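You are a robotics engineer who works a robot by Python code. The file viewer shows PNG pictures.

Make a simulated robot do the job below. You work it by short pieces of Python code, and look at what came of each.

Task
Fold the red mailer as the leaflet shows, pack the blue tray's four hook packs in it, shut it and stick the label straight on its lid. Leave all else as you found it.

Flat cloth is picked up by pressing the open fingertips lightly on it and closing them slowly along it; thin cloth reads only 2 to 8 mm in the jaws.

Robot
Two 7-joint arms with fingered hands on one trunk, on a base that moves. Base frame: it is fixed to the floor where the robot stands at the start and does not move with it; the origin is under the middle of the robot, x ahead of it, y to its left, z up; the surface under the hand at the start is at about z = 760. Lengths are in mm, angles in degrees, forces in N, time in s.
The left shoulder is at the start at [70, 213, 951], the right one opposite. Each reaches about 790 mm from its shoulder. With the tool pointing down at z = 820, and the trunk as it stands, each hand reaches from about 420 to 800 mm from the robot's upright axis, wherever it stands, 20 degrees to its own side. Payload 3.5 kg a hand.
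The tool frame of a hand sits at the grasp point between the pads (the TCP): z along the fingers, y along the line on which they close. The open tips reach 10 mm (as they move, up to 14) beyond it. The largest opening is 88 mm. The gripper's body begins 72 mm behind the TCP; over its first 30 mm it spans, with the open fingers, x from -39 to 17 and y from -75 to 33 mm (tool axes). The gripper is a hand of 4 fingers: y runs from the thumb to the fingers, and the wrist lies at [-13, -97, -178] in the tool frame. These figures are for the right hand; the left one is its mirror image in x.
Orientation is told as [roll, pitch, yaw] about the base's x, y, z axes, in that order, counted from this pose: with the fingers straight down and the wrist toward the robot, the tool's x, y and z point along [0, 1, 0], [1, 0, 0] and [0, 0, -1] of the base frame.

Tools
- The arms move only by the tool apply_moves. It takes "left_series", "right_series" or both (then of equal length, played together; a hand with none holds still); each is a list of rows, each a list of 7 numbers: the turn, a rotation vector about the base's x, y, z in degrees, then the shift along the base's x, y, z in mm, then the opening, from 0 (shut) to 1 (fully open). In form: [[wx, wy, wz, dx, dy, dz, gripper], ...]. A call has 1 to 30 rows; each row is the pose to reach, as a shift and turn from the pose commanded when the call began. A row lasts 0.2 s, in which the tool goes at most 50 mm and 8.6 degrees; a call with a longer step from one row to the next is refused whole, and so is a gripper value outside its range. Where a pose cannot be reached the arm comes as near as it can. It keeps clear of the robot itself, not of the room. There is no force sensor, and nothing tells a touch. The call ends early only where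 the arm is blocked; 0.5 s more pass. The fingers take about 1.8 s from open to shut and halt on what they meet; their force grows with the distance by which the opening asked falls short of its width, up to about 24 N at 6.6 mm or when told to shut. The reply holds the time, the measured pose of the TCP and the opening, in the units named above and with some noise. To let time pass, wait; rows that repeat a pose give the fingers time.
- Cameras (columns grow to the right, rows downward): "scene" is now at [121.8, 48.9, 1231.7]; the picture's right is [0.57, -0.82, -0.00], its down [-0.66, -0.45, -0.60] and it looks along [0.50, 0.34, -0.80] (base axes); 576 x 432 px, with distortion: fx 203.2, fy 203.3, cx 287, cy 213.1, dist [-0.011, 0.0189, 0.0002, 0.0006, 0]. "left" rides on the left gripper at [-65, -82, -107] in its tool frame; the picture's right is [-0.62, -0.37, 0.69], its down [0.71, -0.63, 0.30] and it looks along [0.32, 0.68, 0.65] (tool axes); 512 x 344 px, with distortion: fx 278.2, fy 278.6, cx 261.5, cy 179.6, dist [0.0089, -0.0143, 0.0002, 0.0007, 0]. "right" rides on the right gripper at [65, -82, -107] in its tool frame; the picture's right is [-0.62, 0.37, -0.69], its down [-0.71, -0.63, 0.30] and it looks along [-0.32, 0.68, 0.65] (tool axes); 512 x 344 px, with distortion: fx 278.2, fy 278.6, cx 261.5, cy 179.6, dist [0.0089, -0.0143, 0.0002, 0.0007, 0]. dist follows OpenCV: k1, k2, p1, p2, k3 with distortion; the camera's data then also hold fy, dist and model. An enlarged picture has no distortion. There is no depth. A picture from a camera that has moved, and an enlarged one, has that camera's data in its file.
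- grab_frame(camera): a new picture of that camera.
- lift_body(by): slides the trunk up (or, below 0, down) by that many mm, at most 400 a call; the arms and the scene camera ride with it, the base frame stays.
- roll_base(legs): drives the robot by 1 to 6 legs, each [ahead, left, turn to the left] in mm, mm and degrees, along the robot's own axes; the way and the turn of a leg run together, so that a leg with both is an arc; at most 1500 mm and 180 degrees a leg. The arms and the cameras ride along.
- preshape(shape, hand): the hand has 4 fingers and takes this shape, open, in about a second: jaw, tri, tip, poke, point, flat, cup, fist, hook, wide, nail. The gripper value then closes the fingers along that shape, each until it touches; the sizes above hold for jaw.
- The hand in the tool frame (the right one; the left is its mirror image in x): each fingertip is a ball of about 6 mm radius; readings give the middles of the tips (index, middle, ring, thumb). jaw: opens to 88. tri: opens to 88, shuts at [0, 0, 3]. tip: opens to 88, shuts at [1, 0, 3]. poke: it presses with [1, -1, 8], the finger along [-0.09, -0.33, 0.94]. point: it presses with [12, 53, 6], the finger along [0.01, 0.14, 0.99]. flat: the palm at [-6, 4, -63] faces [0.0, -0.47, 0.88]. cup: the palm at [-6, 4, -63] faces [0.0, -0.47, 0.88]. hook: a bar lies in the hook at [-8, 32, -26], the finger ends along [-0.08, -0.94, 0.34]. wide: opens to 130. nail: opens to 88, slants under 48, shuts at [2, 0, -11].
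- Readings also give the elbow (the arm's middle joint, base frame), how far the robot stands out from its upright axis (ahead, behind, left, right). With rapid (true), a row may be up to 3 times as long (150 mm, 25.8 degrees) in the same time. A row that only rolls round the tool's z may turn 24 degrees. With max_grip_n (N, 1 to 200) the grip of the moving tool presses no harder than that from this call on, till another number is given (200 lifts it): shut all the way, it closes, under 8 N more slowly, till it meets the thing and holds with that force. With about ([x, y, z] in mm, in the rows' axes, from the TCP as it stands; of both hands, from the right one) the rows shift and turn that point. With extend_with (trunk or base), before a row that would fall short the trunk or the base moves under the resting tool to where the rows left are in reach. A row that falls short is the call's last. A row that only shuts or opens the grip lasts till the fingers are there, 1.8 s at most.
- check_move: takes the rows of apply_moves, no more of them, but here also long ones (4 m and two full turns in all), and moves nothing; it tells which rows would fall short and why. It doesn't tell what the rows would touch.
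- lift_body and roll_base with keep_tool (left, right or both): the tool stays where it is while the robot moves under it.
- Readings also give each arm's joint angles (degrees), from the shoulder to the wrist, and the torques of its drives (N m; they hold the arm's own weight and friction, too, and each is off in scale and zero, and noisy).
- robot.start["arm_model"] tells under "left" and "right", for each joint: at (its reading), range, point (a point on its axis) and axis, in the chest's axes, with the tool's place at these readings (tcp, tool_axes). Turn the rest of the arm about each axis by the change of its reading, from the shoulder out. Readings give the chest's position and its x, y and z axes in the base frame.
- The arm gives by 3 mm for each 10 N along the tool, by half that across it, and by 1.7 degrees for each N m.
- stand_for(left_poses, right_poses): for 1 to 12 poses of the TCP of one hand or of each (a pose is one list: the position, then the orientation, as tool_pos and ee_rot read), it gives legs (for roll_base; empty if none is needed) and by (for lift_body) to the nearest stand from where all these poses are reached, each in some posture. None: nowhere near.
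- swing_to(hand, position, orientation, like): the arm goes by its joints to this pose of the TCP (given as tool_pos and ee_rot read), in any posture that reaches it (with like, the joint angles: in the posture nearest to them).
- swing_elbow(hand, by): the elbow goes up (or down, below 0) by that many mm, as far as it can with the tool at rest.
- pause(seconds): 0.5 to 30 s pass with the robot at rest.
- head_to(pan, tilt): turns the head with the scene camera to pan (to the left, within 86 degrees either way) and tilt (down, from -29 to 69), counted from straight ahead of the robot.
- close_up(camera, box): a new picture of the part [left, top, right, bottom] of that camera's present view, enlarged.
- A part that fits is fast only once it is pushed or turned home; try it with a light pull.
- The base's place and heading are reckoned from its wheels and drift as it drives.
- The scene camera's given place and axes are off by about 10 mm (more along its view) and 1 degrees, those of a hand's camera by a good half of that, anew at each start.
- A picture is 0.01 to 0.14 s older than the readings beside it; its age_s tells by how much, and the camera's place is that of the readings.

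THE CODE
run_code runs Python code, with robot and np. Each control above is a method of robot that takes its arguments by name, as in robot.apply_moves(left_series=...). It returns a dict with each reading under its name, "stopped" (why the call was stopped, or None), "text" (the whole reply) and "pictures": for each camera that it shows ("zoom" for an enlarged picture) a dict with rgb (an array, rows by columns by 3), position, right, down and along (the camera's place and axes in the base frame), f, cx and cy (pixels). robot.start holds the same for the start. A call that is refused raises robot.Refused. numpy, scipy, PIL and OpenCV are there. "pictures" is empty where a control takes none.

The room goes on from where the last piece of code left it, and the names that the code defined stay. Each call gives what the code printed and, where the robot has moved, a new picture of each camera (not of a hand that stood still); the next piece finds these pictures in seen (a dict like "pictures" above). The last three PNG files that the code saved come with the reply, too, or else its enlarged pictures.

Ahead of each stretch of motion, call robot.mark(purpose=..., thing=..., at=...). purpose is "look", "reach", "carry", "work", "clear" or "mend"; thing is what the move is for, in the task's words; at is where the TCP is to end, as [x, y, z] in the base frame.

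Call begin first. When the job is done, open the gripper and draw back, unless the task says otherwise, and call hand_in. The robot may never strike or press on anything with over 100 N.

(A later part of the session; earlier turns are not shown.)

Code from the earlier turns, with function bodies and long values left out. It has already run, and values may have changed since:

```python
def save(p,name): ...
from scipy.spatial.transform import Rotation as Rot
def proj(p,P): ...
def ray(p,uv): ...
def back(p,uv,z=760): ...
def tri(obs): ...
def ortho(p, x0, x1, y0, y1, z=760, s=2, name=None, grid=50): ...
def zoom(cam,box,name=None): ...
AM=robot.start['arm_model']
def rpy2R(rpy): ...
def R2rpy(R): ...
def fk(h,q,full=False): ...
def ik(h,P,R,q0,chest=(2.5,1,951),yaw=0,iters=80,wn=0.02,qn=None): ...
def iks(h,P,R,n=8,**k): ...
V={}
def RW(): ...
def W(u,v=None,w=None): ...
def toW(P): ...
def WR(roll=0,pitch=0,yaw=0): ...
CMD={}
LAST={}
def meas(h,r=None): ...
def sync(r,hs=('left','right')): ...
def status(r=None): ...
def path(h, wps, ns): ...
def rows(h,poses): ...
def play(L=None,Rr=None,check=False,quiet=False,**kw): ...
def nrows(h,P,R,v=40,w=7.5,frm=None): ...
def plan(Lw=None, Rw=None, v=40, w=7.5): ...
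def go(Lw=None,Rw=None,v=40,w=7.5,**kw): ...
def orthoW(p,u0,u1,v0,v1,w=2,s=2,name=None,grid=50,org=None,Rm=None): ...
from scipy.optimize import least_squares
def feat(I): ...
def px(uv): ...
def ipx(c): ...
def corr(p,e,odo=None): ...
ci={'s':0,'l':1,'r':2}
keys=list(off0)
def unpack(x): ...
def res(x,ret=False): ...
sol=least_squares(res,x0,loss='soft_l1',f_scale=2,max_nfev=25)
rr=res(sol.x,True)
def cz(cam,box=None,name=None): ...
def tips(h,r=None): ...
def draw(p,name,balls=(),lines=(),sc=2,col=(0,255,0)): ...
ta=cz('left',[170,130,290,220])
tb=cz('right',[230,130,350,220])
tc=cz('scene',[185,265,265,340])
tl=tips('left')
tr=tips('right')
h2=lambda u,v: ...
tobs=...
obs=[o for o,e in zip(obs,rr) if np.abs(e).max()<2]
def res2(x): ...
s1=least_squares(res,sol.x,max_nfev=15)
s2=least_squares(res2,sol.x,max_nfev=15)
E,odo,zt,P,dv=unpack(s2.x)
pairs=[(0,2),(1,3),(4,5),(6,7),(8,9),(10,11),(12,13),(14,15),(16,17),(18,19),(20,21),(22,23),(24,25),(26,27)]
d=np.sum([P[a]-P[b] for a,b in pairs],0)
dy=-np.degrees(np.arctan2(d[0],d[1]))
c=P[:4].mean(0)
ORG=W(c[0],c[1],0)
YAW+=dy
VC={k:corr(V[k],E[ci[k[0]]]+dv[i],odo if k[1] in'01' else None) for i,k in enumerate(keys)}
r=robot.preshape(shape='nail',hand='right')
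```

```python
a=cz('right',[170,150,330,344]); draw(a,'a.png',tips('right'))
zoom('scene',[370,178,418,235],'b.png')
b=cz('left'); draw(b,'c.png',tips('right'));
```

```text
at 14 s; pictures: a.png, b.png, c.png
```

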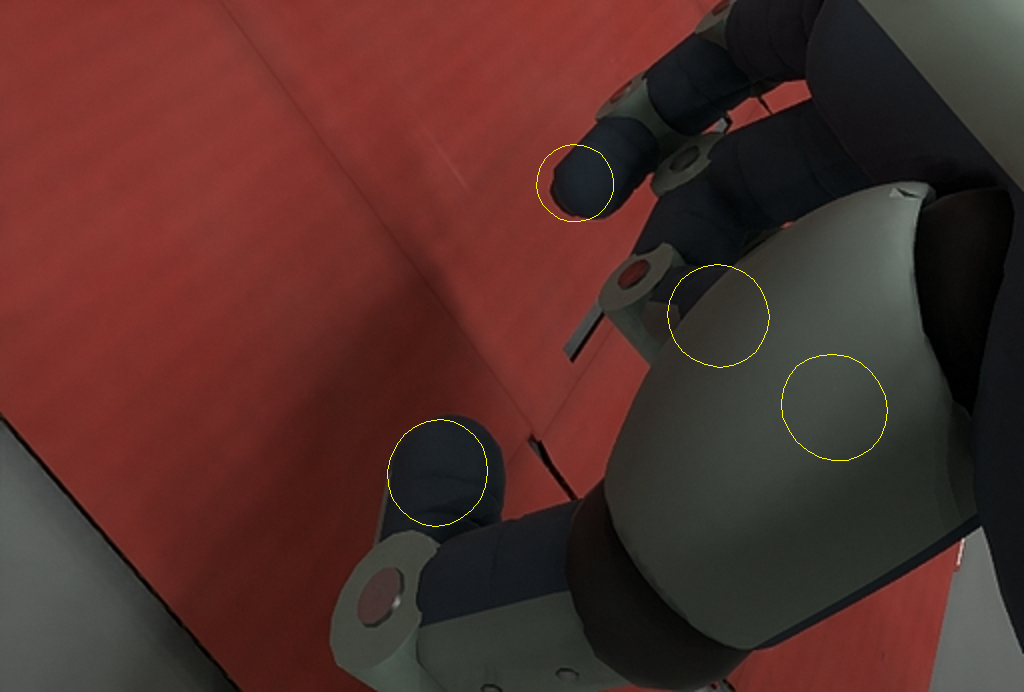

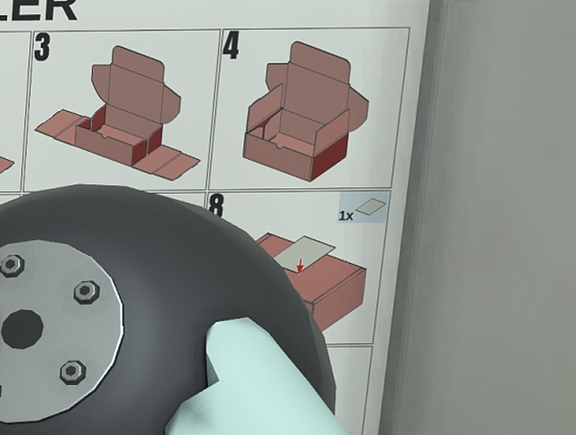

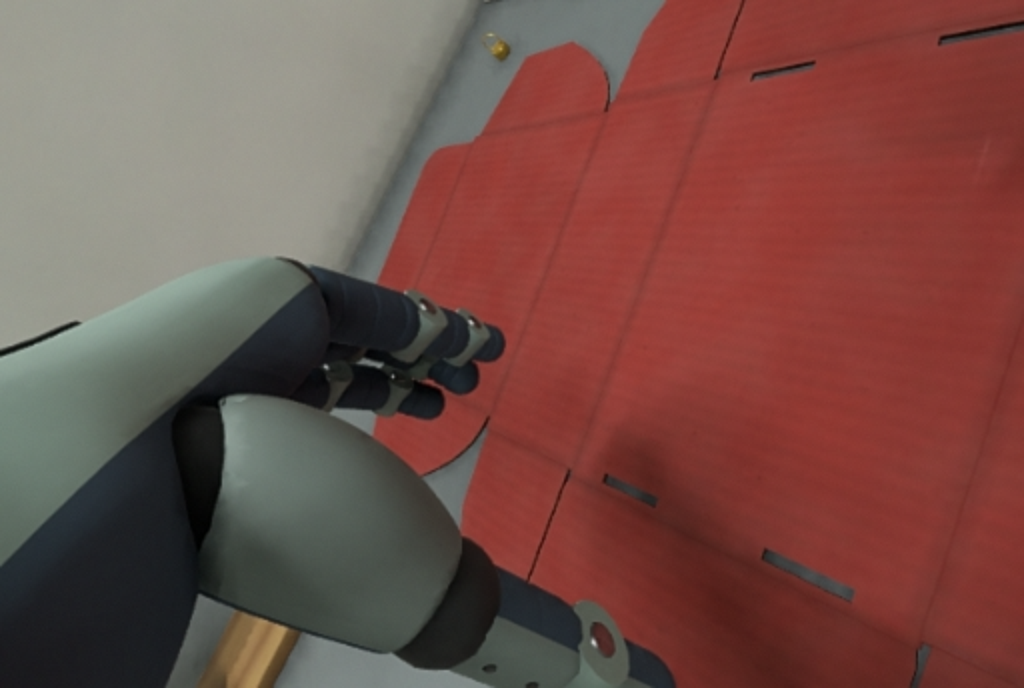

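```python
def tool_hit(p,h,uv,x):
    P,R=meas(h); o,d=ray(p,uv); o=(o-P)@R; d=d@R; return (o+d*(x-o[0])/d[0]).round(1)
for nm,uv,xs in[('thumb IP',(380,598),(6,8)),('thumb nail a',(377,540),(3,5)),('thumb nail b',(389,478),(3,5)),('thumb tip',(446,470),(0,)),('idx DIP',(623,97),(6,8)),('idx PIP',(718,10),(6,9)),('idx tip',(585,183),(1.6,)),('idx nail',(551,186),(3,5))]:
    print(nm,[tool_hit(a,'right',h2(*uv),x) for x in xs])
c=cz('right',[190,255,260,344]); draw(c,'a.png'); c=cz('right',[250,175,300,220]); draw(c,'b.png');
```

```text
thumb IP [array([  6. , -45.8, -21.2]), array([  8. , -46.9, -24.5])]
thumb nail a [array([  3. , -37.4, -10.1]), array([  5. , -38.8, -13.6])]
thumb nail b [array([  3. , -29.2,  -5.6]), array([  5. , -30.8,  -9.2])]
thumb tip [array([  0. , -26.5, -11.7])]
idx DIP [array([  6. ,  35.8, -18.2]), array([  8. ,  31.7, -21.6])]
idx PIP [array([  6. ,  51.1, -32. ]), array([  9. ,  44.2, -36.3])]
idx tip [array([  1.6,  22.5, -12.6])]
idx nail [array([ 3. , 22.8, -6.1]), array([ 5. , 19.4, -9.8])]
at 14 s; pictures: a.png, b.png
```

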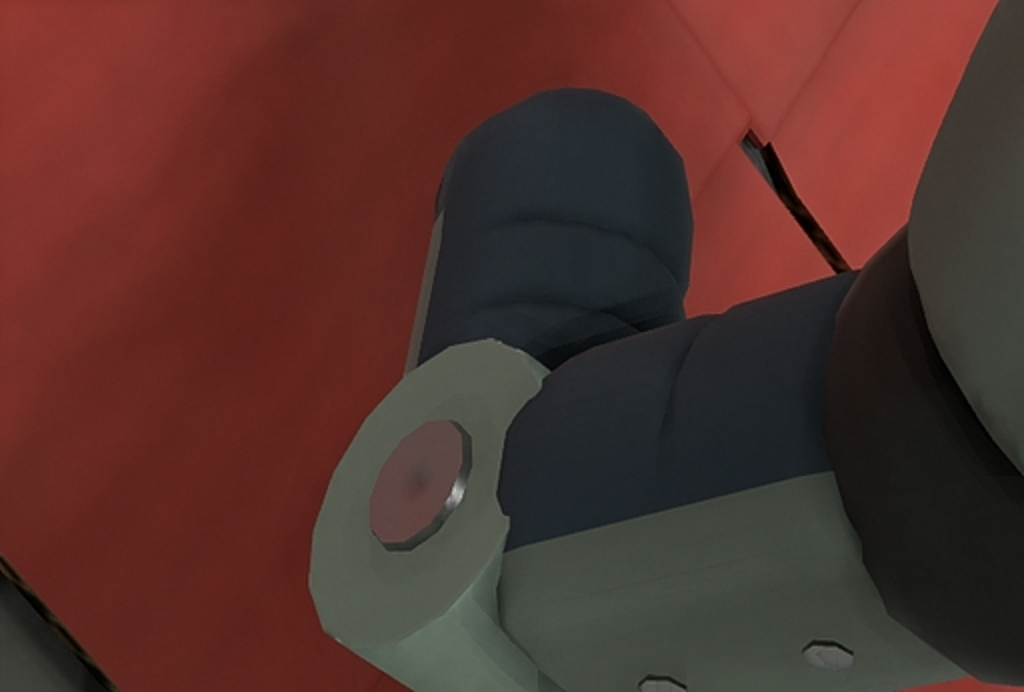

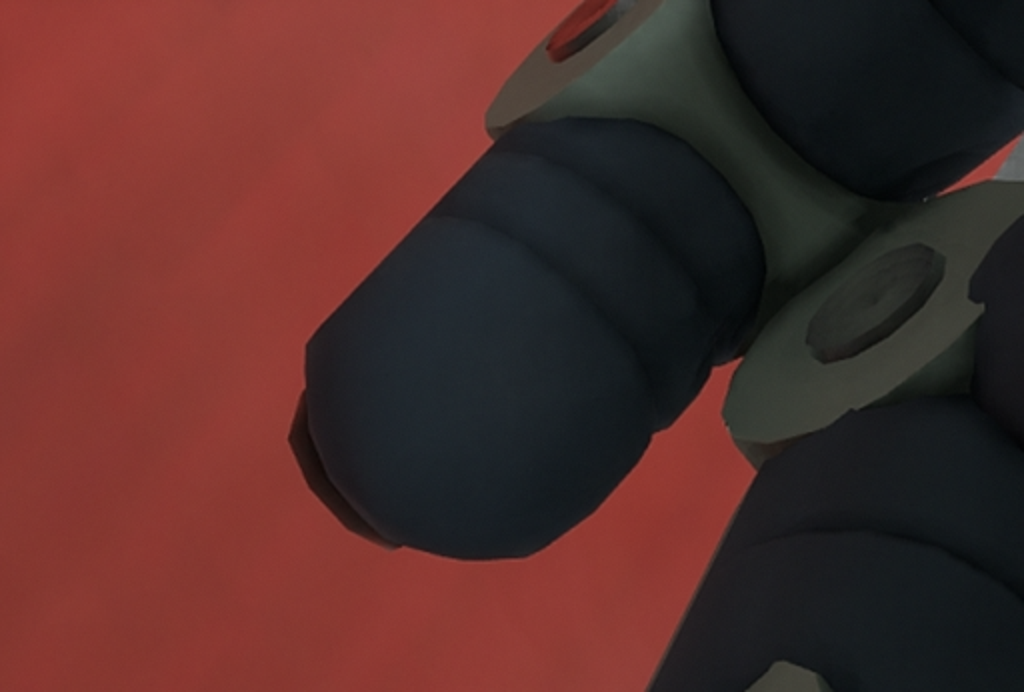

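```python
def at(Pw,R,tool): return W(Pw)-R@np.array(tool,float)
def tipsW(h): return np.array([toW(t) for t in tips(h)])
TH=np.array([0.3,-26.9,-10.7])
RL=WR(0,-1.5,-70); RR=WR(0,-12,0)
Lw=[(W(-15,58,40),RL,1),(W(-15,58,17),RL,1)]
Rw=[(at([-169,-45,35],RR,TH),RR,0.45),(at([-169,-45,14],RR,TH),RR,0.45)]
go(Lw,Rw,check=True)
for h,w in(('left',Lw),('right',Rw)):
    print(ik(h,w[-1][0],w[-1][1],LAST['r'][h+'_joint angles'],chest=LAST['r']['chest position'],yaw=11.5))
```

```text
right hand would fall short: row 4, 5, 6, 7 (row 4: the arm would meet the robot's body; short by 3.0 mm and 1.0 degrees; another posture of the arm reaches the last pose; with extend_with the robot looks for a place from which the rows are in reach)
left fingertips at the last pose, as now bent (base frame): [[469.0, 245.0, 775.0], [481.0, 251.0, 774.0], [493.0, 259.0, 777.0], [422.0, 332.0, 773.0]]
right fingertips at the last pose, as now bent (base frame): [[362.0, 165.0, 784.0], [332.0, 151.0, 807.0], [331.0, 136.0, 813.0], [314.0, 154.0, 774.0]]
(array([105.88073034,  -6.21961236,  -5.22021506,  93.41590592,
       -41.19467387,   5.56856204, -61.86624589]), np.float64(0.1831321873046268), array([ 314.60098603,  387.22117575, 1220.19463725]))
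(array([ 91.54871099, -22.        ,  35.33797728, 120.59028025,
        83.        ,  51.81572453,  68.75336197]), np.float64(19.125915759080684), array([ 346.63394809,  118.01985476, 1150.68343198]))
at 14 s; pictures: scene
```

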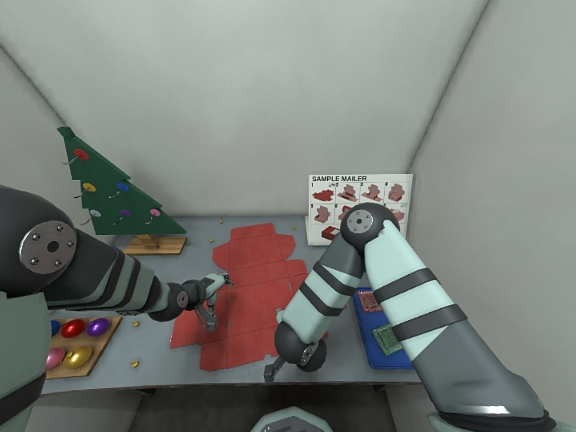

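```python
def margin(h,q):
    rg=np.array(AM[h]['range']); return np.minimum(q-rg[:,0],rg[:,1]-q)
def ikbest(h,P,R,q0,chest,yaw=11.5,steps=25):
    # IK plus null-space walk toward the middle of the ranges
    q,e,el=ik(h,P,R,q0,chest=chest,yaw=yaw); rg=np.array(AM[h]['range']); mid=rg.mean(1); half=(rg[:,1]-rg[:,0])/2
    for i in range(steps):
        p,T,pts,axs=fk(h,q,True); J=np.r_[np.cross(axs,p-pts).T,200*axs.T]
        n=np.linalg.svd(J)[2][-1]; g=((q-mid)/half)**3/half
        q2,e2,el2=ik(h,P,R,q-np.clip(n@g*1500,-6,6)*n,chest=chest,yaw=yaw,iters=15)
        if e2<max(1,e): q,e,el=q2,e2,el2
    return q,e,el
ch=np.array(LAST['r']['chest position']); fw=RW()[:,0]
for back_ in(0,60,100,140):
  for yw in(0,20,35):
    o=[]
    for pt,tp in((-12,[-169,-45,8]),(30,[-150,-45,60]),(0,[-60,-45,70])):
        R=RW()@Rot.from_euler('y',pt,degrees=True).as_matrix()@rpy2R([0,0,yw])
        q,e,el=ikbest('right',at(tp,R,TH),R,LAST['r']['right_joint angles'],ch-fw*back_)
        o.append((round(e,1),int(margin('right',q).min()),q.round().astype(int).tolist()))
    print(back_,yw,o)
```

```text
0 0 [(np.float64(18.7), 1, [90, -22, 35, 119, 83, 53, 68]), (np.float64(0.1), 28, [104, 6, 48, 112, 49, 7, 11]), (np.float64(0.2), 25, [104, 3, 48, 112, 56, 36, 16])]
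0 20 [(np.float64(3.5), 1, [89, -22, 32, 122, 83, 66, 55]), (np.float64(0.1), 30, [101, 16, 51, 113, 41, 9, -15]), (np.float64(0.1), 30, [99, 17, 53, 114, 42, 39, -23])]
0 35 [(np.float64(0.1), 17, [94, 0, 25, 126, -2, 73, -47]), (np.float64(0.1), 31, [98, 21, 52, 112, 35, 6, -35]), (np.float64(0.2), 30, [98, 24, 54, 113, 30, 33, -49])]
60 0 [(np.float64(0.0), 5, [90, -16, 37, 112, 78, 55, 54]), (np.float64(0.1), 28, [104, 5, 47, 99, 48, -1, 1]), (np.float64(0.0), 30, [101, 7, 51, 99, 51, 32, -1])]
60 20 [(np.float64(0.2), 26, [85, 15, 47, 118, 28, 70, -34]), (np.float64(0.1), 36, [100, 14, 50, 100, 40, 0, -23]), (np.float64(0.1), 40, [98, 18, 55, 101, 37, 31, -34])]
60 35 [(np.float64(0.2), 25, [88, 19, 38, 118, -3, 60, -70]), (np.float64(0.0), 41, [98, 18, 52, 99, 33, -5, -40]), (np.float64(0.2), 43, [97, 21, 54, 100, 27, 23, -54])]
100 0 [(np.float64(0.2), 15, [85, 2, 50, 106, 69, 62, 22]), (np.float64(0.1), 26, [102, 4, 46, 88, 47, -7, -5]), (np.float64(0.0), 31, [98, 8, 53, 88, 48, 28, -11])]
100 20 [(np.float64(0.1), 32, [86, 17, 47, 112, 20, 63, -43]), (np.float64(0.0), 34, [99, 12, 50, 89, 39, -7, -27]), (np.float64(0.1), 39, [96, 16, 55, 91, 35, 24, -39])]
100 35 [(np.float64(0.0), 32, [88, 20, 42, 112, 2, 53, -68]), (np.float64(0.0), 38, [97, 15, 51, 88, 33, -12, -43]), (np.float64(0.2), 41, [96, 19, 54, 90, 25, 15, -56])]
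140 0 [(np.float64(0.0), 31, [81, 12, 59, 100, 53, 63, -8]), (np.float64(0.1), 23, [100, 1, 45, 76, 46, -13, -11]), (np.float64(0.1), 30, [95, 7, 55, 77, 46, 23, -19])]
140 20 [(np.float64(0.1), 39, [86, 18, 49, 105, 18, 55, -47]), (np.float64(0.2), 31, [98, 8, 49, 77, 38, -14, -31]), (np.float64(0.1), 36, [94, 13, 56, 79, 33, 17, -44])]
140 35 [(np.float64(0.1), 39, [88, 20, 44, 104, 5, 45, -67]), (np.float64(0.2), 34, [96, 11, 50, 76, 32, -20, -46]), (np.float64(0.1), 37, [95, 15, 53, 78, 24, 8, -59])]
at 14 s; pictures: none, as the robot has not moved
```

```python
RR=WR(0,-12,35)
Rw=[(at([-169,-50,35],RR,TH),RR,0.45),(at([-169,-50,14],RR,TH),RR,0.45)]
go(Lw,Rw,check=True,w=6);
```

```text
right hand would fall short: row 7 (row 7: joint 2 at its end (1 is at the shoulder); short by 7.0 mm and 3.0 degrees; another posture of the arm reaches the last pose; with extend_with the robot looks for a place from which the rows are in reach)
left fingertips at the last pose, as now bent (base frame): [[469.0, 245.0, 775.0], [481.0, 251.0, 774.0], [493.0, 259.0, 777.0], [422.0, 332.0, 773.0]]
right fingertips at the last pose, as now bent (base frame): [[348.0, 186.0, 784.0], [332.0, 157.0, 807.0], [339.0, 145.0, 813.0], [315.0, 149.0, 774.0]]
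at 14 s; pictures: scene
```

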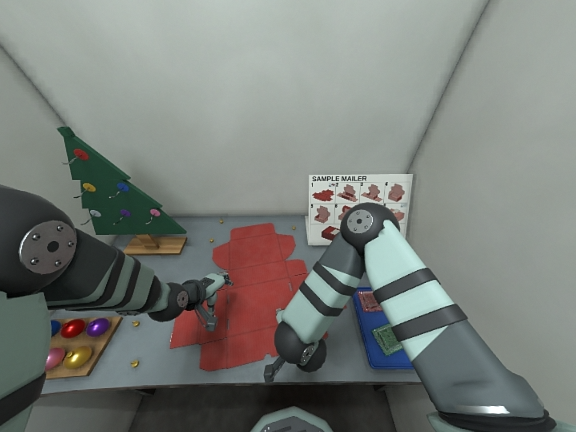

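```python
for v_,yw,pt in((-75,40,-12),(-80,45,-12),(-60,50,-12),(-90,35,-10)):
    RR=WR(0,pt,yw)
    Rw=[(at([-169,v_,45],RR,TH),RR,0.45),(at([-169,v_,7],RR,TH),RR,0.45)]
    print(v_,yw,pt); go(None,Rw,check=True,w=6,v=20)
```

```text
-75 40 -12
every row is in reach
right fingertips at the last pose, as now bent (base frame): [[350.0, 165.0, 777.0], [336.0, 134.0, 800.0], [344.0, 122.0, 806.0], [320.0, 125.0, 767.0]]
-80 45 -12
every row is in reach
right fingertips at the last pose, as now bent (base frame): [[348.0, 162.0, 777.0], [336.0, 131.0, 800.0], [346.0, 119.0, 806.0], [321.0, 120.0, 767.0]]
-60 50 -12
every row is in reach
right fingertips at the last pose, as now bent (base frame): [[340.0, 184.0, 777.0], [331.0, 152.0, 800.0], [342.0, 141.0, 806.0], [317.0, 140.0, 767.0]]
-90 35 -10
every row is in reach
right fingertips at the last pose, as now bent (base frame): [[357.0, 147.0, 775.0], [341.0, 119.0, 799.0], [348.0, 106.0, 806.0], [323.0, 110.0, 767.0]]
at 14 s; pictures: scene
```

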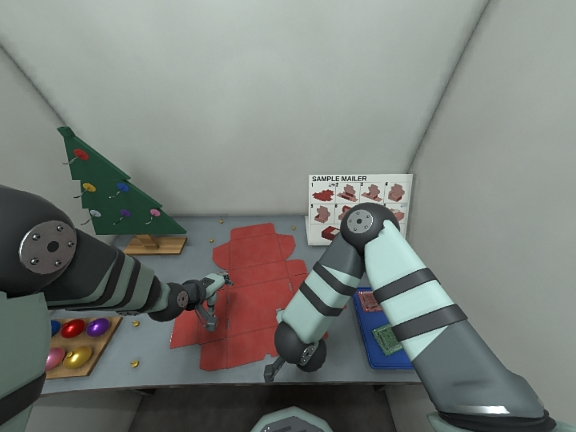

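```python
RR=WR(0,-12,36)
Lw=[(W(-15,45,40),RL,1),(W(-15,45,17),RL,1)]
Rw=[(at([-170,-85,40],RR,TH),RR,0.45),(at([-170,-85,14],RR,TH),RR,0.45)]
robot.mark(purpose='reach',thing='front wall of the mailer',at=list(Rw[-1][0]))
go(Lw,Rw,w=6,v=[25,12])
print(tipsW('left').round(1),tipsW('right').round(1))
def flat_lines():
    h=[(-79,0),(-79,117.5),(79,117.5),(79,0)]
    L=[h,[(-79,114.5),(-158,114.5),(-158,10)],[(-82,114.5),(-82,189.5),(-141,189.5),(-153,164),(-156,114.5)],[(79,114.5),(158,114.5),(158,0)],[(82,114.5),(82,189.5),(140,189.5),(153,164),(156,114.5)],[(-80,117.5),(-80,197),(80,197),(80,117.5)],[(-76,197),(-73,280.5),(73,280.5),(76,197)],[(25,109),(58,109),(58,114),(25,114),(25,109)],[(-25,109),(-58,109),(-58,114),(-25,114),(-25,109)]]
    return [[W(u,s*v,2) for u,v in l] for l in L for s in(1,-1)]
draw(cz('right'),'a.png',tips('right'),flat_lines());draw(cz('left'),'b.png',tips('left'),flat_lines());
```

```text
t 17.0 stopped None chest [-1.0, 135.6, 1169.6]
left W [-13.7  45.1  14.3] rpy [  0.1  -1.9 -70.2] err [ 1.3  0.1 -2.7] [-0.3 -0.2 -0.2] w 87.5 jaw 
   q [105.1, -7.6, -4.4, 92.2, -40.5, 6.5, -60.9] tq [15.04, 0.46, 0.27, -1.81, -0.85, 0.27, -0.02] 
   tips [[-5.6, 49.3, 1.3], [8.5, 49.9, 3.8], [23.1, 50.5, 0.3], [-0.3, -49.6, 1.0]] elb [316.7, 377.6, 1218.9]
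right W [-150.1  -69.6    6.9] rpy [  0.1 -12.   35.7] err [-3.3 -1.1 -2.2] [ 0.1  0.1 -0.3] w 40.8 nail 
   q [85.9, 10.2, 5.0, 127.6, -71.3, 58.4, -105.6] tq [9.65, -0.23, 1.68, 2.23, -0.84, -0.2, 0.08] 
   tips [[1.3, 24.7, -10.9], [-7.5, -2.9, -39.4], [-20.7, -6.5, -45.9], [0.8, -26.9, -12.3]] elb [399.1, -50.6, 1118.7]
[[ -2.3  -3.2  14.6]
 [ 11.2   1.   12.2]
 [ 25.1   5.5  15.7]
 [-30.8  91.6  11.7]] [[-133.   -55.8   22.7]
 [-154.6  -82.2   44.8]
 [-150.8  -95.8   50.4]
 [-173.9  -85.8   13.3]]
at 17 s; pictures: scene, right, left, a.png, b.png
```

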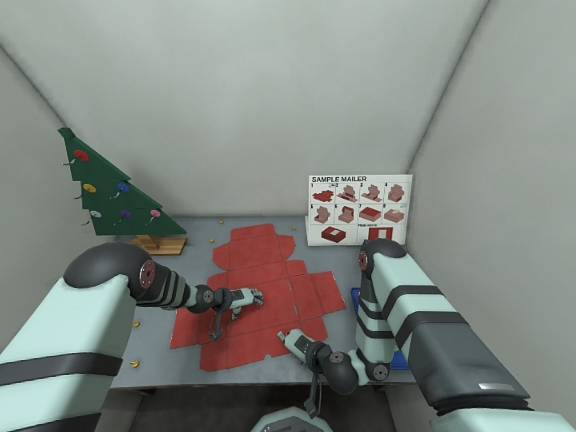

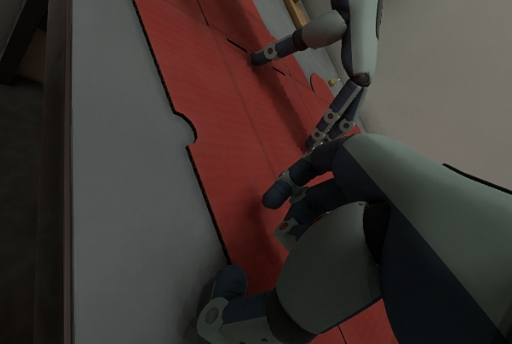

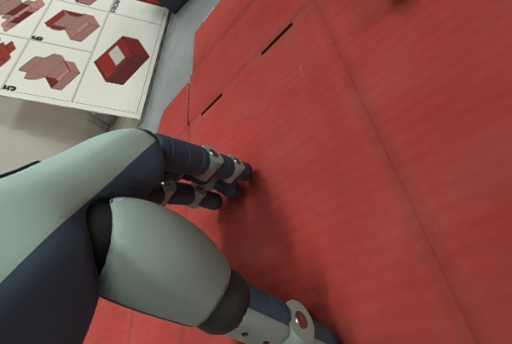

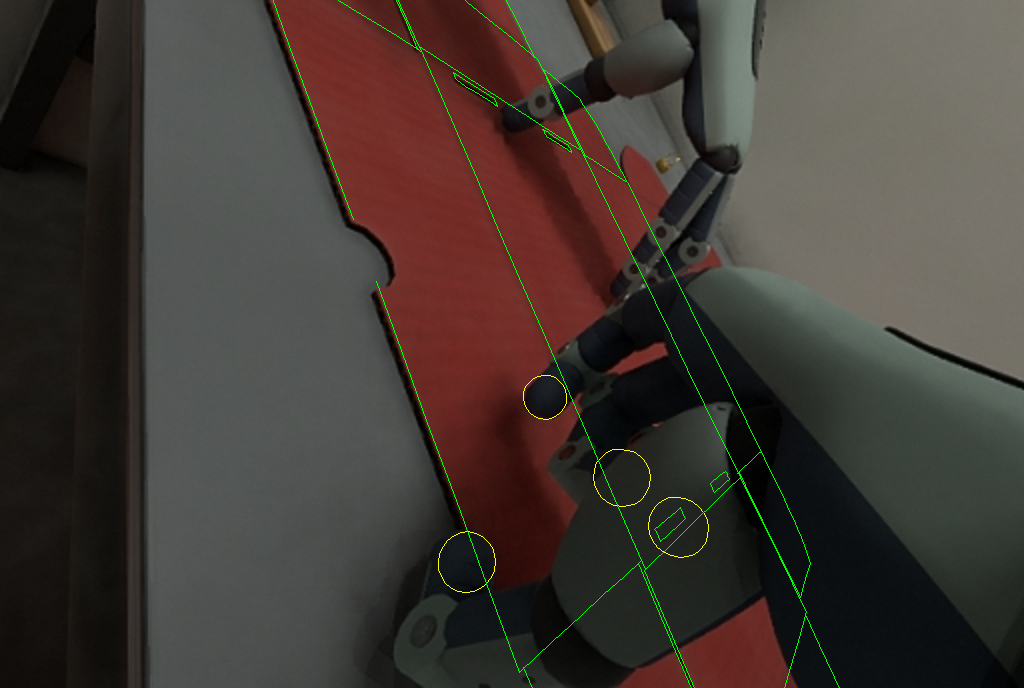

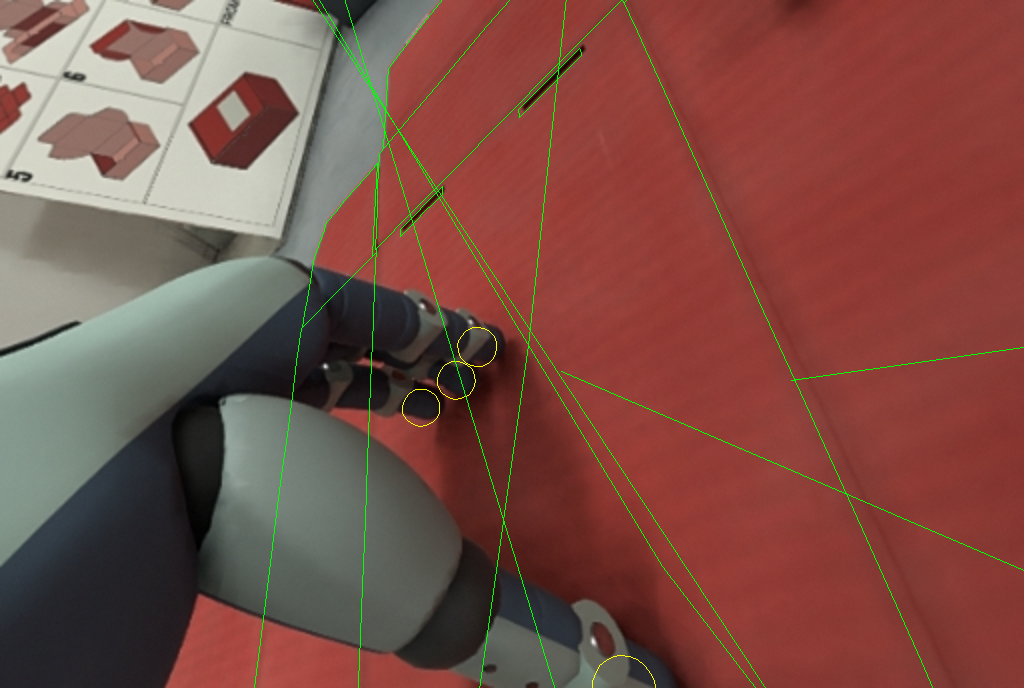

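```python
def proj(p,P):
    P=np.atleast_2d(np.array(P,float))
    d=P-np.array(p['position'])
    x=d@np.array(p['right']); y=d@np.array(p['down']); z=d@np.array(p['along'])
    x=x/z;y=y/z; ok=(z>1)
    if 'dist' in p and p['dist'] is not None:
        k1,k2,p1,p2,k3=p['dist']; r2=x*x+y*y; ok&=r2<(3.6 if p['f']<250 else 2.0)
        rad=1+k1*r2+k2*r2*r2+k3*r2**3
        x,y=x*rad+2*p1*x*y+p2*(r2+2*x*x), y*rad+p1*(r2+2*y*y)+2*p2*x*y
    u=p['f']*x+p['cx']; v=p.get('fy',p['f'])*y+p['cy']
    return np.stack([np.where(ok,u,-1e4),v],-1)
LEAF=cz('scene',[352,196,412,246],'a.png')
def dW(d): return RW()@np.array(d,float)
def nudge(dl=None,dr=None,n=1,gl=None,gr=None,**kw):
    L=path('left',[(CMD['left'][0]+dW(dl),None,gl)],[n]) if dl is not None else None
    Rr=path('right',[(CMD['right'][0]+dW(dr),None,gr)],[n]) if dr is not None else None
    return play(L,Rr,quiet=True,**kw)
def brief(hs=('left','right')):
    r=LAST['r']
    for h in hs:
        P,R=meas(h); print(h[0],'cmd',toW(CMD[h][0]).round(1),'err',((P-CMD[h][0])@RW()).round(1),'tool idx',r[h+'_fingertips'][0],'mid',r[h+'_fingertips'][1],'th',r[h+'_fingertips'][3],'| W idx',tipsW(h)[0].round(1),'th',tipsW(h)[3].round(1),'tq',r[h+'_joint torques'])
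robot.mark(purpose='work',thing='front wall of the mailer',at=list(CMD['right'][0]))
nudge([0,0,-4],[3,0,-4]); brief()
nudge([0,0,-3],[0,0,-2.5]); brief()
```

```text
l cmd [-15.  45.  13.] err [-0.7 -0.1 -3.4] tool idx [-5.6, 49.3, 1.3] mid [8.5, 49.9, 3.8] th [-0.3, -49.6, 1.0] | W idx [-4.2 -3.4  9.9] th [-32.8  91.4   7. ] tq [14.43, -0.03, 0.33, -1.86, -0.66, 0.12, 0.06]
r cmd [-143.7  -68.5    5.1] err [-1.8 -1.1 -0.3] tool idx [1.3, 24.7, -10.9] mid [-7.5, -2.9, -39.4] th [0.8, -26.9, -12.3] | W idx [-128.6  -55.8   20.6] th [-169.5  -85.8   11.2] tq [10.04, -0.58, 1.15, 1.91, -0.74, -0.21, 0.13]
l cmd [-15.  45.  10.] err [ 1.1 -1.7 -1.5] tool idx [-5.6, 49.3, 1.3] mid [8.5, 49.9, 3.8] th [0.4, -51.2, 0.3] | W idx [-2.5 -5.   8.9] th [-30.8  91.6   6.4] tq [11.78, 0.84, -0.32, -1.73, -0.14, -0.07, -0.02]
r cmd [-143.7  -68.5    2.6] err [-2.9 -2.3 -2.1] tool idx [1.3, 24.7, -10.9] mid [-7.5, -2.9, -39.4] th [0.8, -26.9, -12.3] | W idx [-129.6  -57.    16.3] th [-170.5  -87.     6.9] tq [9.69, 0.37, 1.42, 1.78, -0.7, -0.24, 0.07]
at 18 s; pictures: scene, right, left, a.png
```

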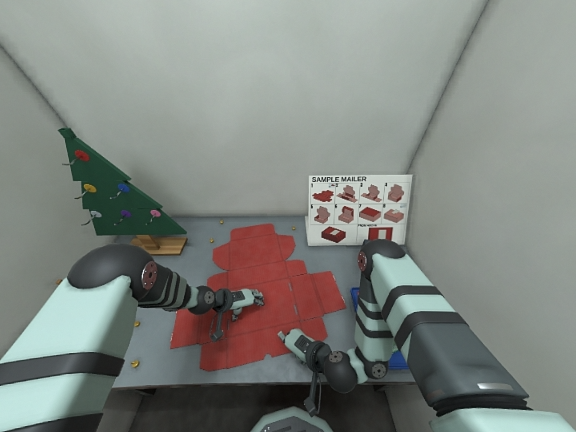

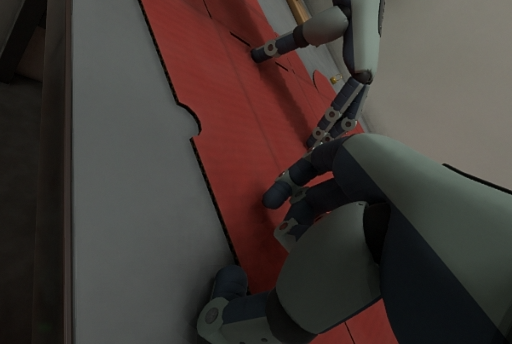

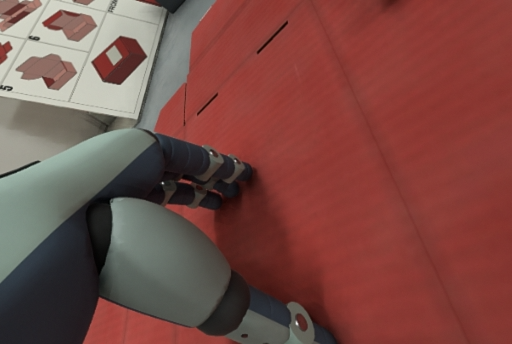

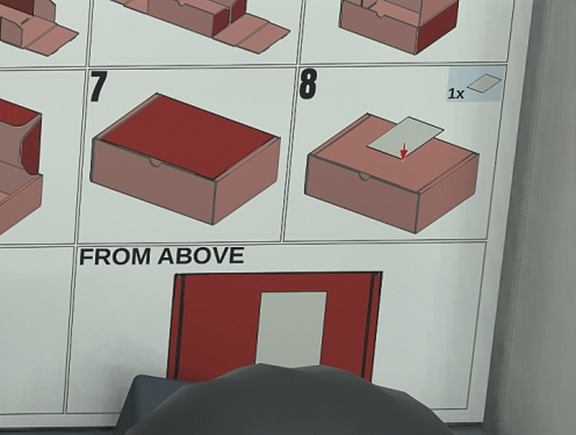

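```python
ORG[2]=759.5
def read(n=4):
    rs=[robot.grab_frame(camera='scene') for i in range(n)]
    r=dict(rs[-1])
    for k in r:
        if any(s in k for s in('tool_pos','ee_rot','torques')): r[k]=np.mean([x[k] for x in rs],0).round(2).tolist()
    LAST['r']=r; return rs
g=robot.grab_frame(camera='scene'); print(g.keys())
nudge(None,[2,0,-2.5]); brief()
```

```text
dict_keys(['stopped', 'text', 'taken', 'pictures'])
l cmd [-15.   45.   11.5] err [ 1.1 -1.3 -1.6] tool idx [-5.6, 49.3, 1.3] mid [8.5, 49.9, 3.8] th [0.4, -51.2, 0.3] | W idx [-2.5 -4.6 10.3] th [-30.8  92.    7.8] tq [11.46, 0.91, 0.06, -1.63, -0.19, -0.04, -0.05]
r cmd [-141.7  -68.5    1.6] err [-3.9 -3.5 -0.8] tool idx [1.3, 24.7, -10.9] mid [-7.5, -2.9, -39.4] th [2.0, -27.7, -12.1] | W idx [-128.6  -58.1   16.6] th [-170.8  -87.6    6.9] tq [9.64, -0.33, 0.82, 1.65, -0.48, -0.06, 0.05]
at 19 s; pictures: scene, left
```

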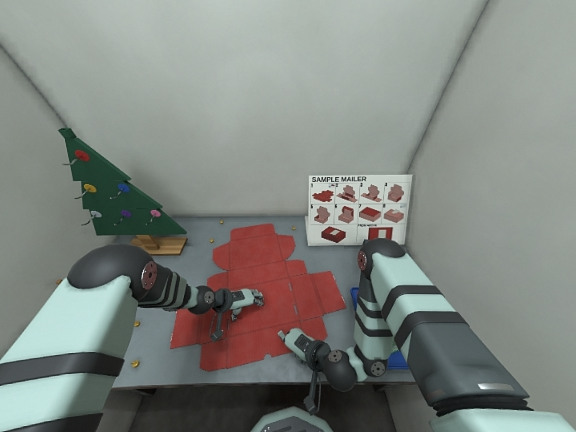

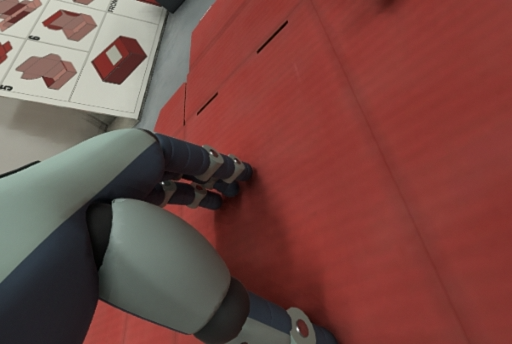

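```python
nudge(None,[11,3,0],n=4); brief()
draw(cz('right',[150,200,300,344]),'a.png',tips('right')[3:],flat_lines()[2:4]);
```

```text
l cmd [-15.   45.   11.5] err [ 1.  -0.6  1.1] tool idx [-5.6, 49.3, 1.3] mid [10.2, 50.4, 4.0] th [0.3, -49.8, 1.0] | W idx [-2.6 -3.9 13. ] th [-30.5  91.3   9.9] tq [11.32, 0.52, 0.15, -0.92, -0.28, -0.11, -0.01]
r cmd [-130.7  -65.5    1.6] err [-4.2 -2.5 -1.1] tool idx [1.3, 24.7, -10.9] mid [-7.5, -2.9, -39.4] th [1.2, -27.0, -11.4] | W idx [-117.9  -54.1   16.3] th [-158.9  -83.9    6.1] tq [10.75, -0.08, 1.54, -0.56, -0.73, 0.33, 0.0]
at 20 s; pictures: scene, right, left, a.png
```

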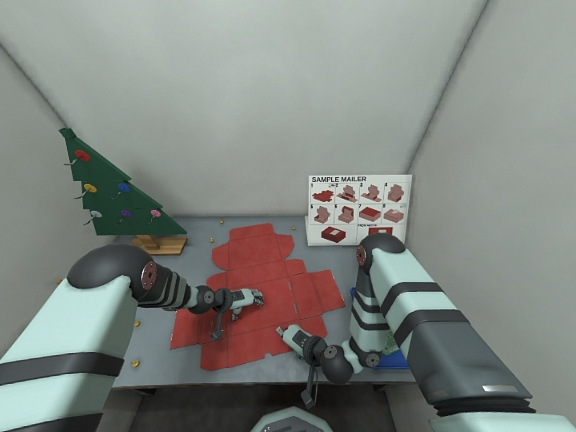

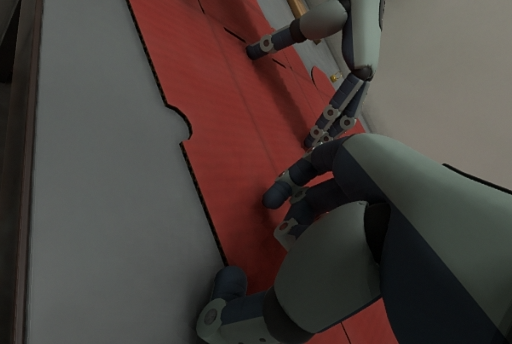

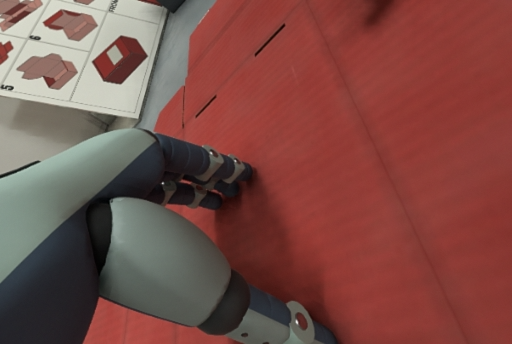

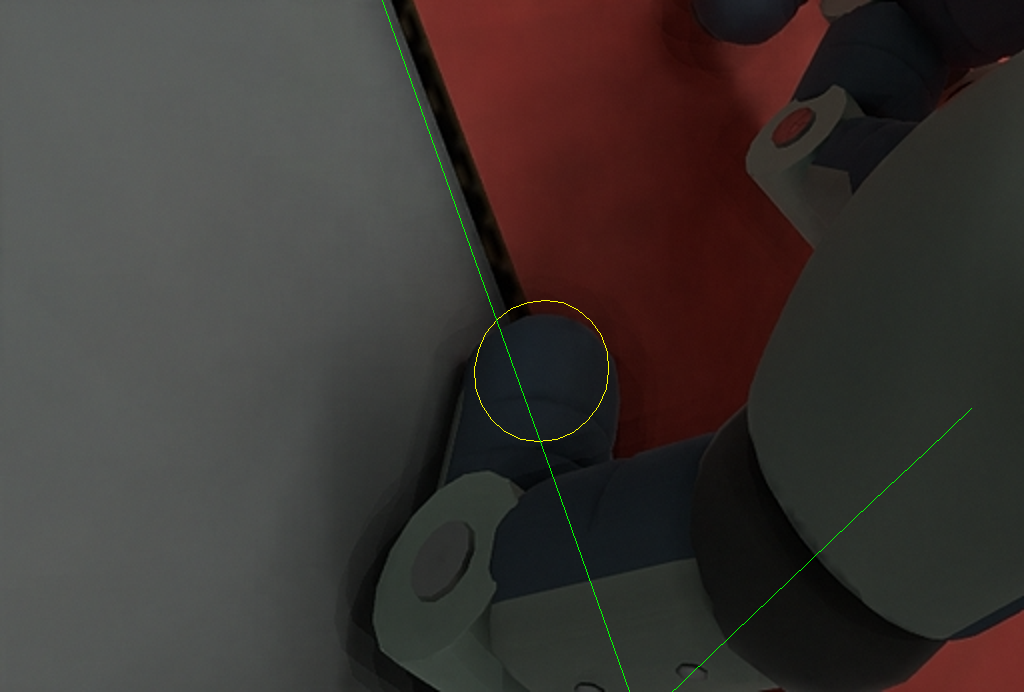

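```python
status()
draw(cz('right',[130,20,330,180]),'a.png',tips('left'),flat_lines())
draw(cz('left'),'b.png',tips('left'),flat_lines())
draw(cz('scene',[160,240,360,390]),'c.png',np.r_[tips('left'),tips('right')],flat_lines());
```

```text
t 20.2 stopped None chest [-1.6, 134.8, 1169.7]
left W [-14.   44.4  12.6] rpy [  0.1  -2.  -70.3] err [ 1.  -0.6  1.1] [-0.4 -0.3 -0.3] w 88.2 jaw 
   q [104.2, -7.7, -4.3, 91.4, -40.3, 6.7, -60.9] tq [11.32, 0.52, 0.15, -0.92, -0.28, -0.11, -0.01] 
   tips [[-5.6, 49.3, 1.3], [10.2, 50.4, 4.0], [23.1, 50.5, 0.3], [0.3, -49.8, 1.0]] elb [313.1, 380.7, 1213.3]
right W [-134.9  -68.     0.5] rpy [  0.3 -11.9  35.8] err [-4.2 -2.5 -1.1] [ 0.2  0.3 -0.1] w 39.8 nail 
   q [88.8, 8.9, 5.6, 124.4, -60.6, 57.7, -93.0] tq [10.75, -0.08, 1.54, -0.56, -0.73, 0.33, 0.0] 
   tips [[1.3, 24.7, -10.9], [-7.5, -2.9, -39.4], [-20.7, -6.5, -45.9], [1.2, -27.0, -11.4]] elb [399.4, -42.4, 1135.9]
at 20 s; pictures: a.png, b.png, c.png
```

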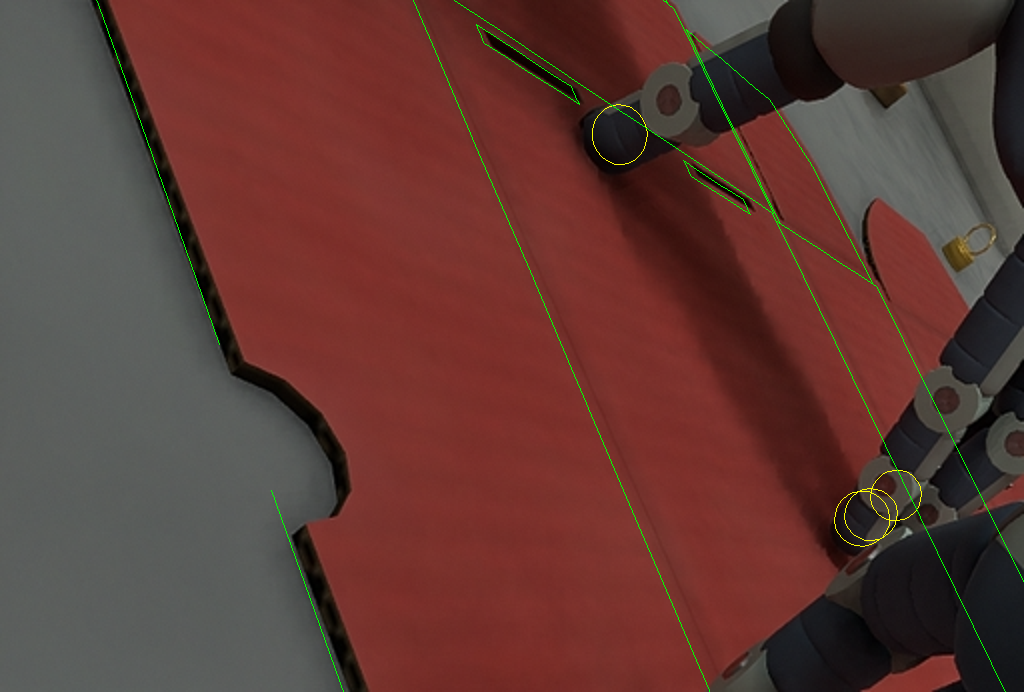

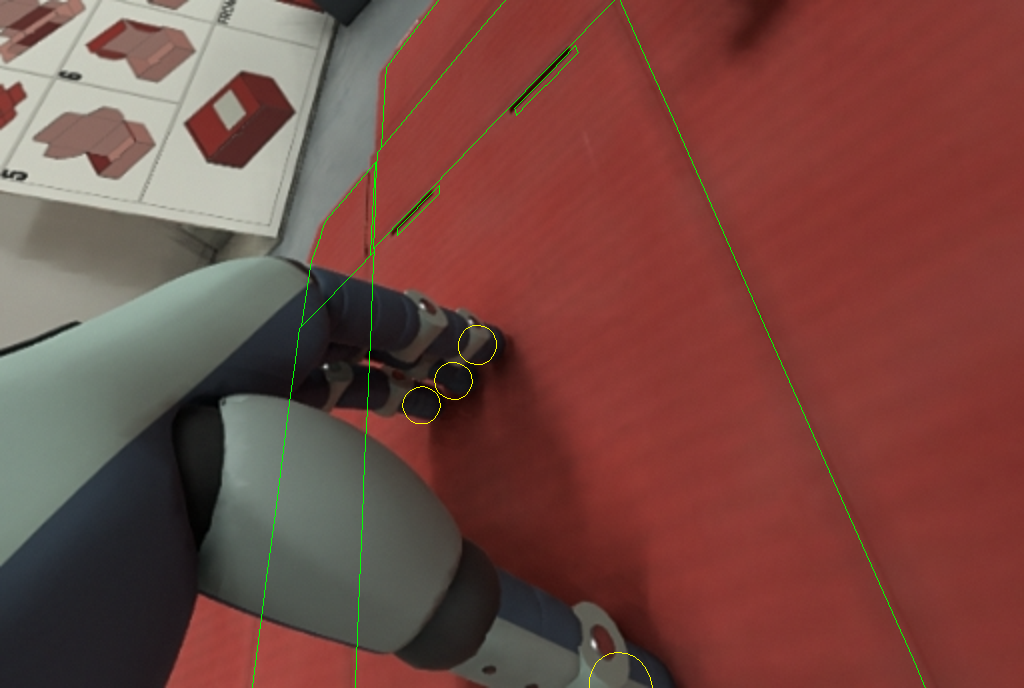

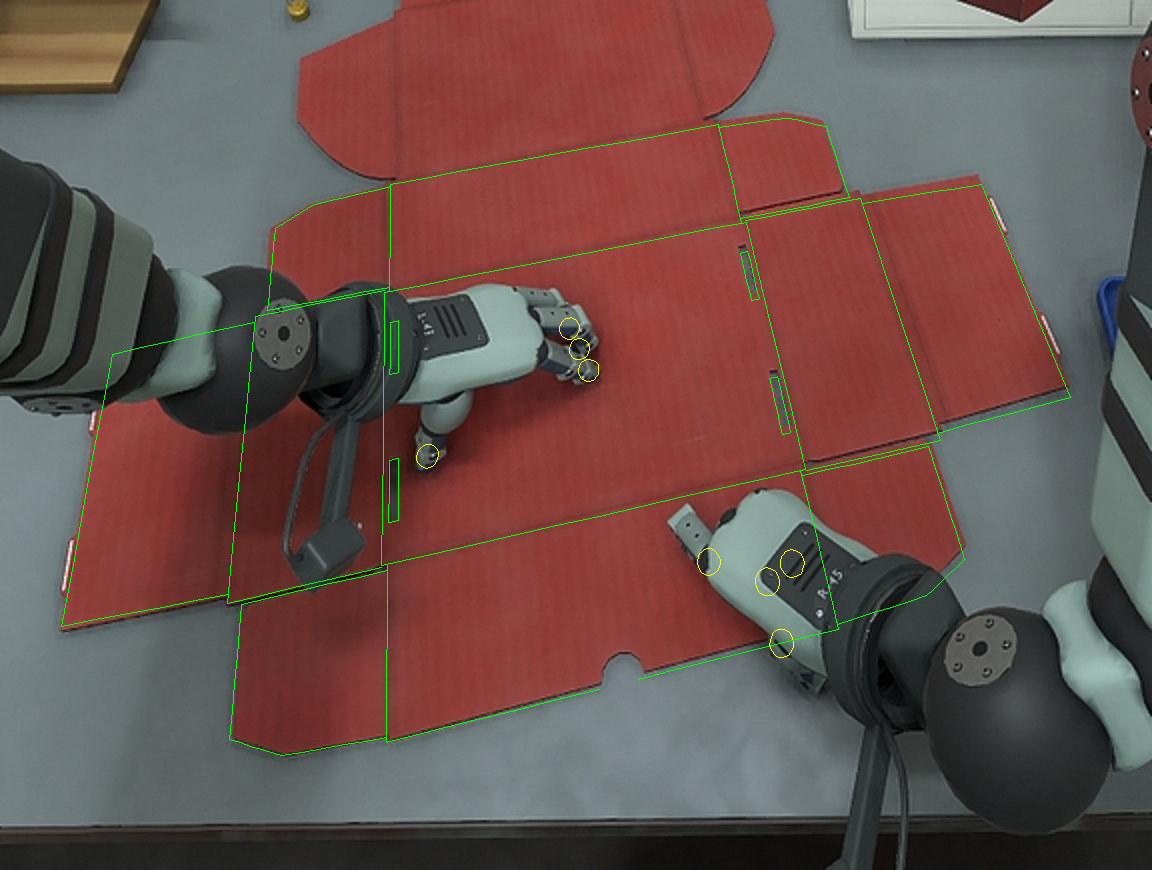

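```python
for h in('left','right','scene'):
    ps=np.array([robot.grab_frame(camera=h)['pictures'][h]['position'] for i in range(8)])
    print(h,ps.mean(0).round(1),ps.std(0).round(2))
    if h!='scene':
        P,R=meas(h); print(P+R@np.array([-65 if h=='left' else 65,-82,-107]))
```

```text
left [349.5 314.1 875.8] [0. 0. 0.]
[350.32607069 315.39416766 876.05951966]
right [237.5 110.1 848.6] [0. 0. 0.]
[237.16388422 110.3694253  848.12330644]
scene [ 142.8  145.4 1467.7] [0. 0. 0.]
at 20 s; pictures: none, as the robot has not moved
```

```python
nudge([0,0,-5],None,n=2); brief(['left'])
nudge(None,[3,0,0],n=2); brief()
nudge(None,[1.5,0,12],n=4); brief()
draw(cz('right',[100,100,330,344]),'a.png',tips('right')[3:],flat_lines()[2:4]);
```

```text
l cmd [-15.   45.    6.5] err [ 2. -2.  4.] tool idx [-5.6, 49.3, 1.3] mid [9.8, 49.6, 3.5] th [0.0, -50.9, 1.2] | W idx [-1.5 -5.2 11.1] th [-30.3  90.8   7.3] tq [7.94, -0.35, -0.28, -0.3, 0.87, -0.48, -0.05]
l cmd [-15.   45.    6.5] err [ 2.1 -1.9  4.1] tool idx [-5.6, 49.3, 1.3] mid [9.3, 49.3, 3.1] th [0.0, -50.9, 1.2] | W idx [-1.3 -5.1 11.2] th [-30.3  90.9   7.4] tq [7.62, -0.29, -0.18, 0.1, 0.73, -0.46, -0.08]
r cmd [-127.7  -65.5    1.6] err [-6.9 -2.2 -0.2] tool idx [1.3, 24.7, -10.9] mid [-7.5, -2.9, -39.4] th [1.7, -26.3, -12.3] | W idx [-117.6  -53.9   17.2] th [-158.6  -82.9    8. ] tq [11.61, 0.53, 2.32, -0.54, -0.94, 0.29, 0.03]
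l cmd [-15.   45.    6.5] err [ 3.4 -2.   3. ] tool idx [-5.6, 49.3, 1.3] mid [9.1, 51.5, 3.1] th [0.0, -50.9, 1.2] | W idx [ 0.1 -5.3  9.9] th [-29.1  90.7   6.5] tq [8.14, -0.82, -0.04, -0.27, 0.86, -0.42, -0.08]
r cmd [-126.2  -65.5   13.6] err [-2.1 -2.7 -0.8] tool idx [1.3, 24.7, -10.9] mid [-7.5, -2.9, -39.4] th [1.7, -24.1, -12.2] | W idx [-111.4  -54.4   28.7] th [-150.5  -82.1   19.6] tq [10.65, -0.64, 1.88, 1.82, -0.92, -0.03, -0.04]
at 23 s; pictures: scene, right, left, a.png
```

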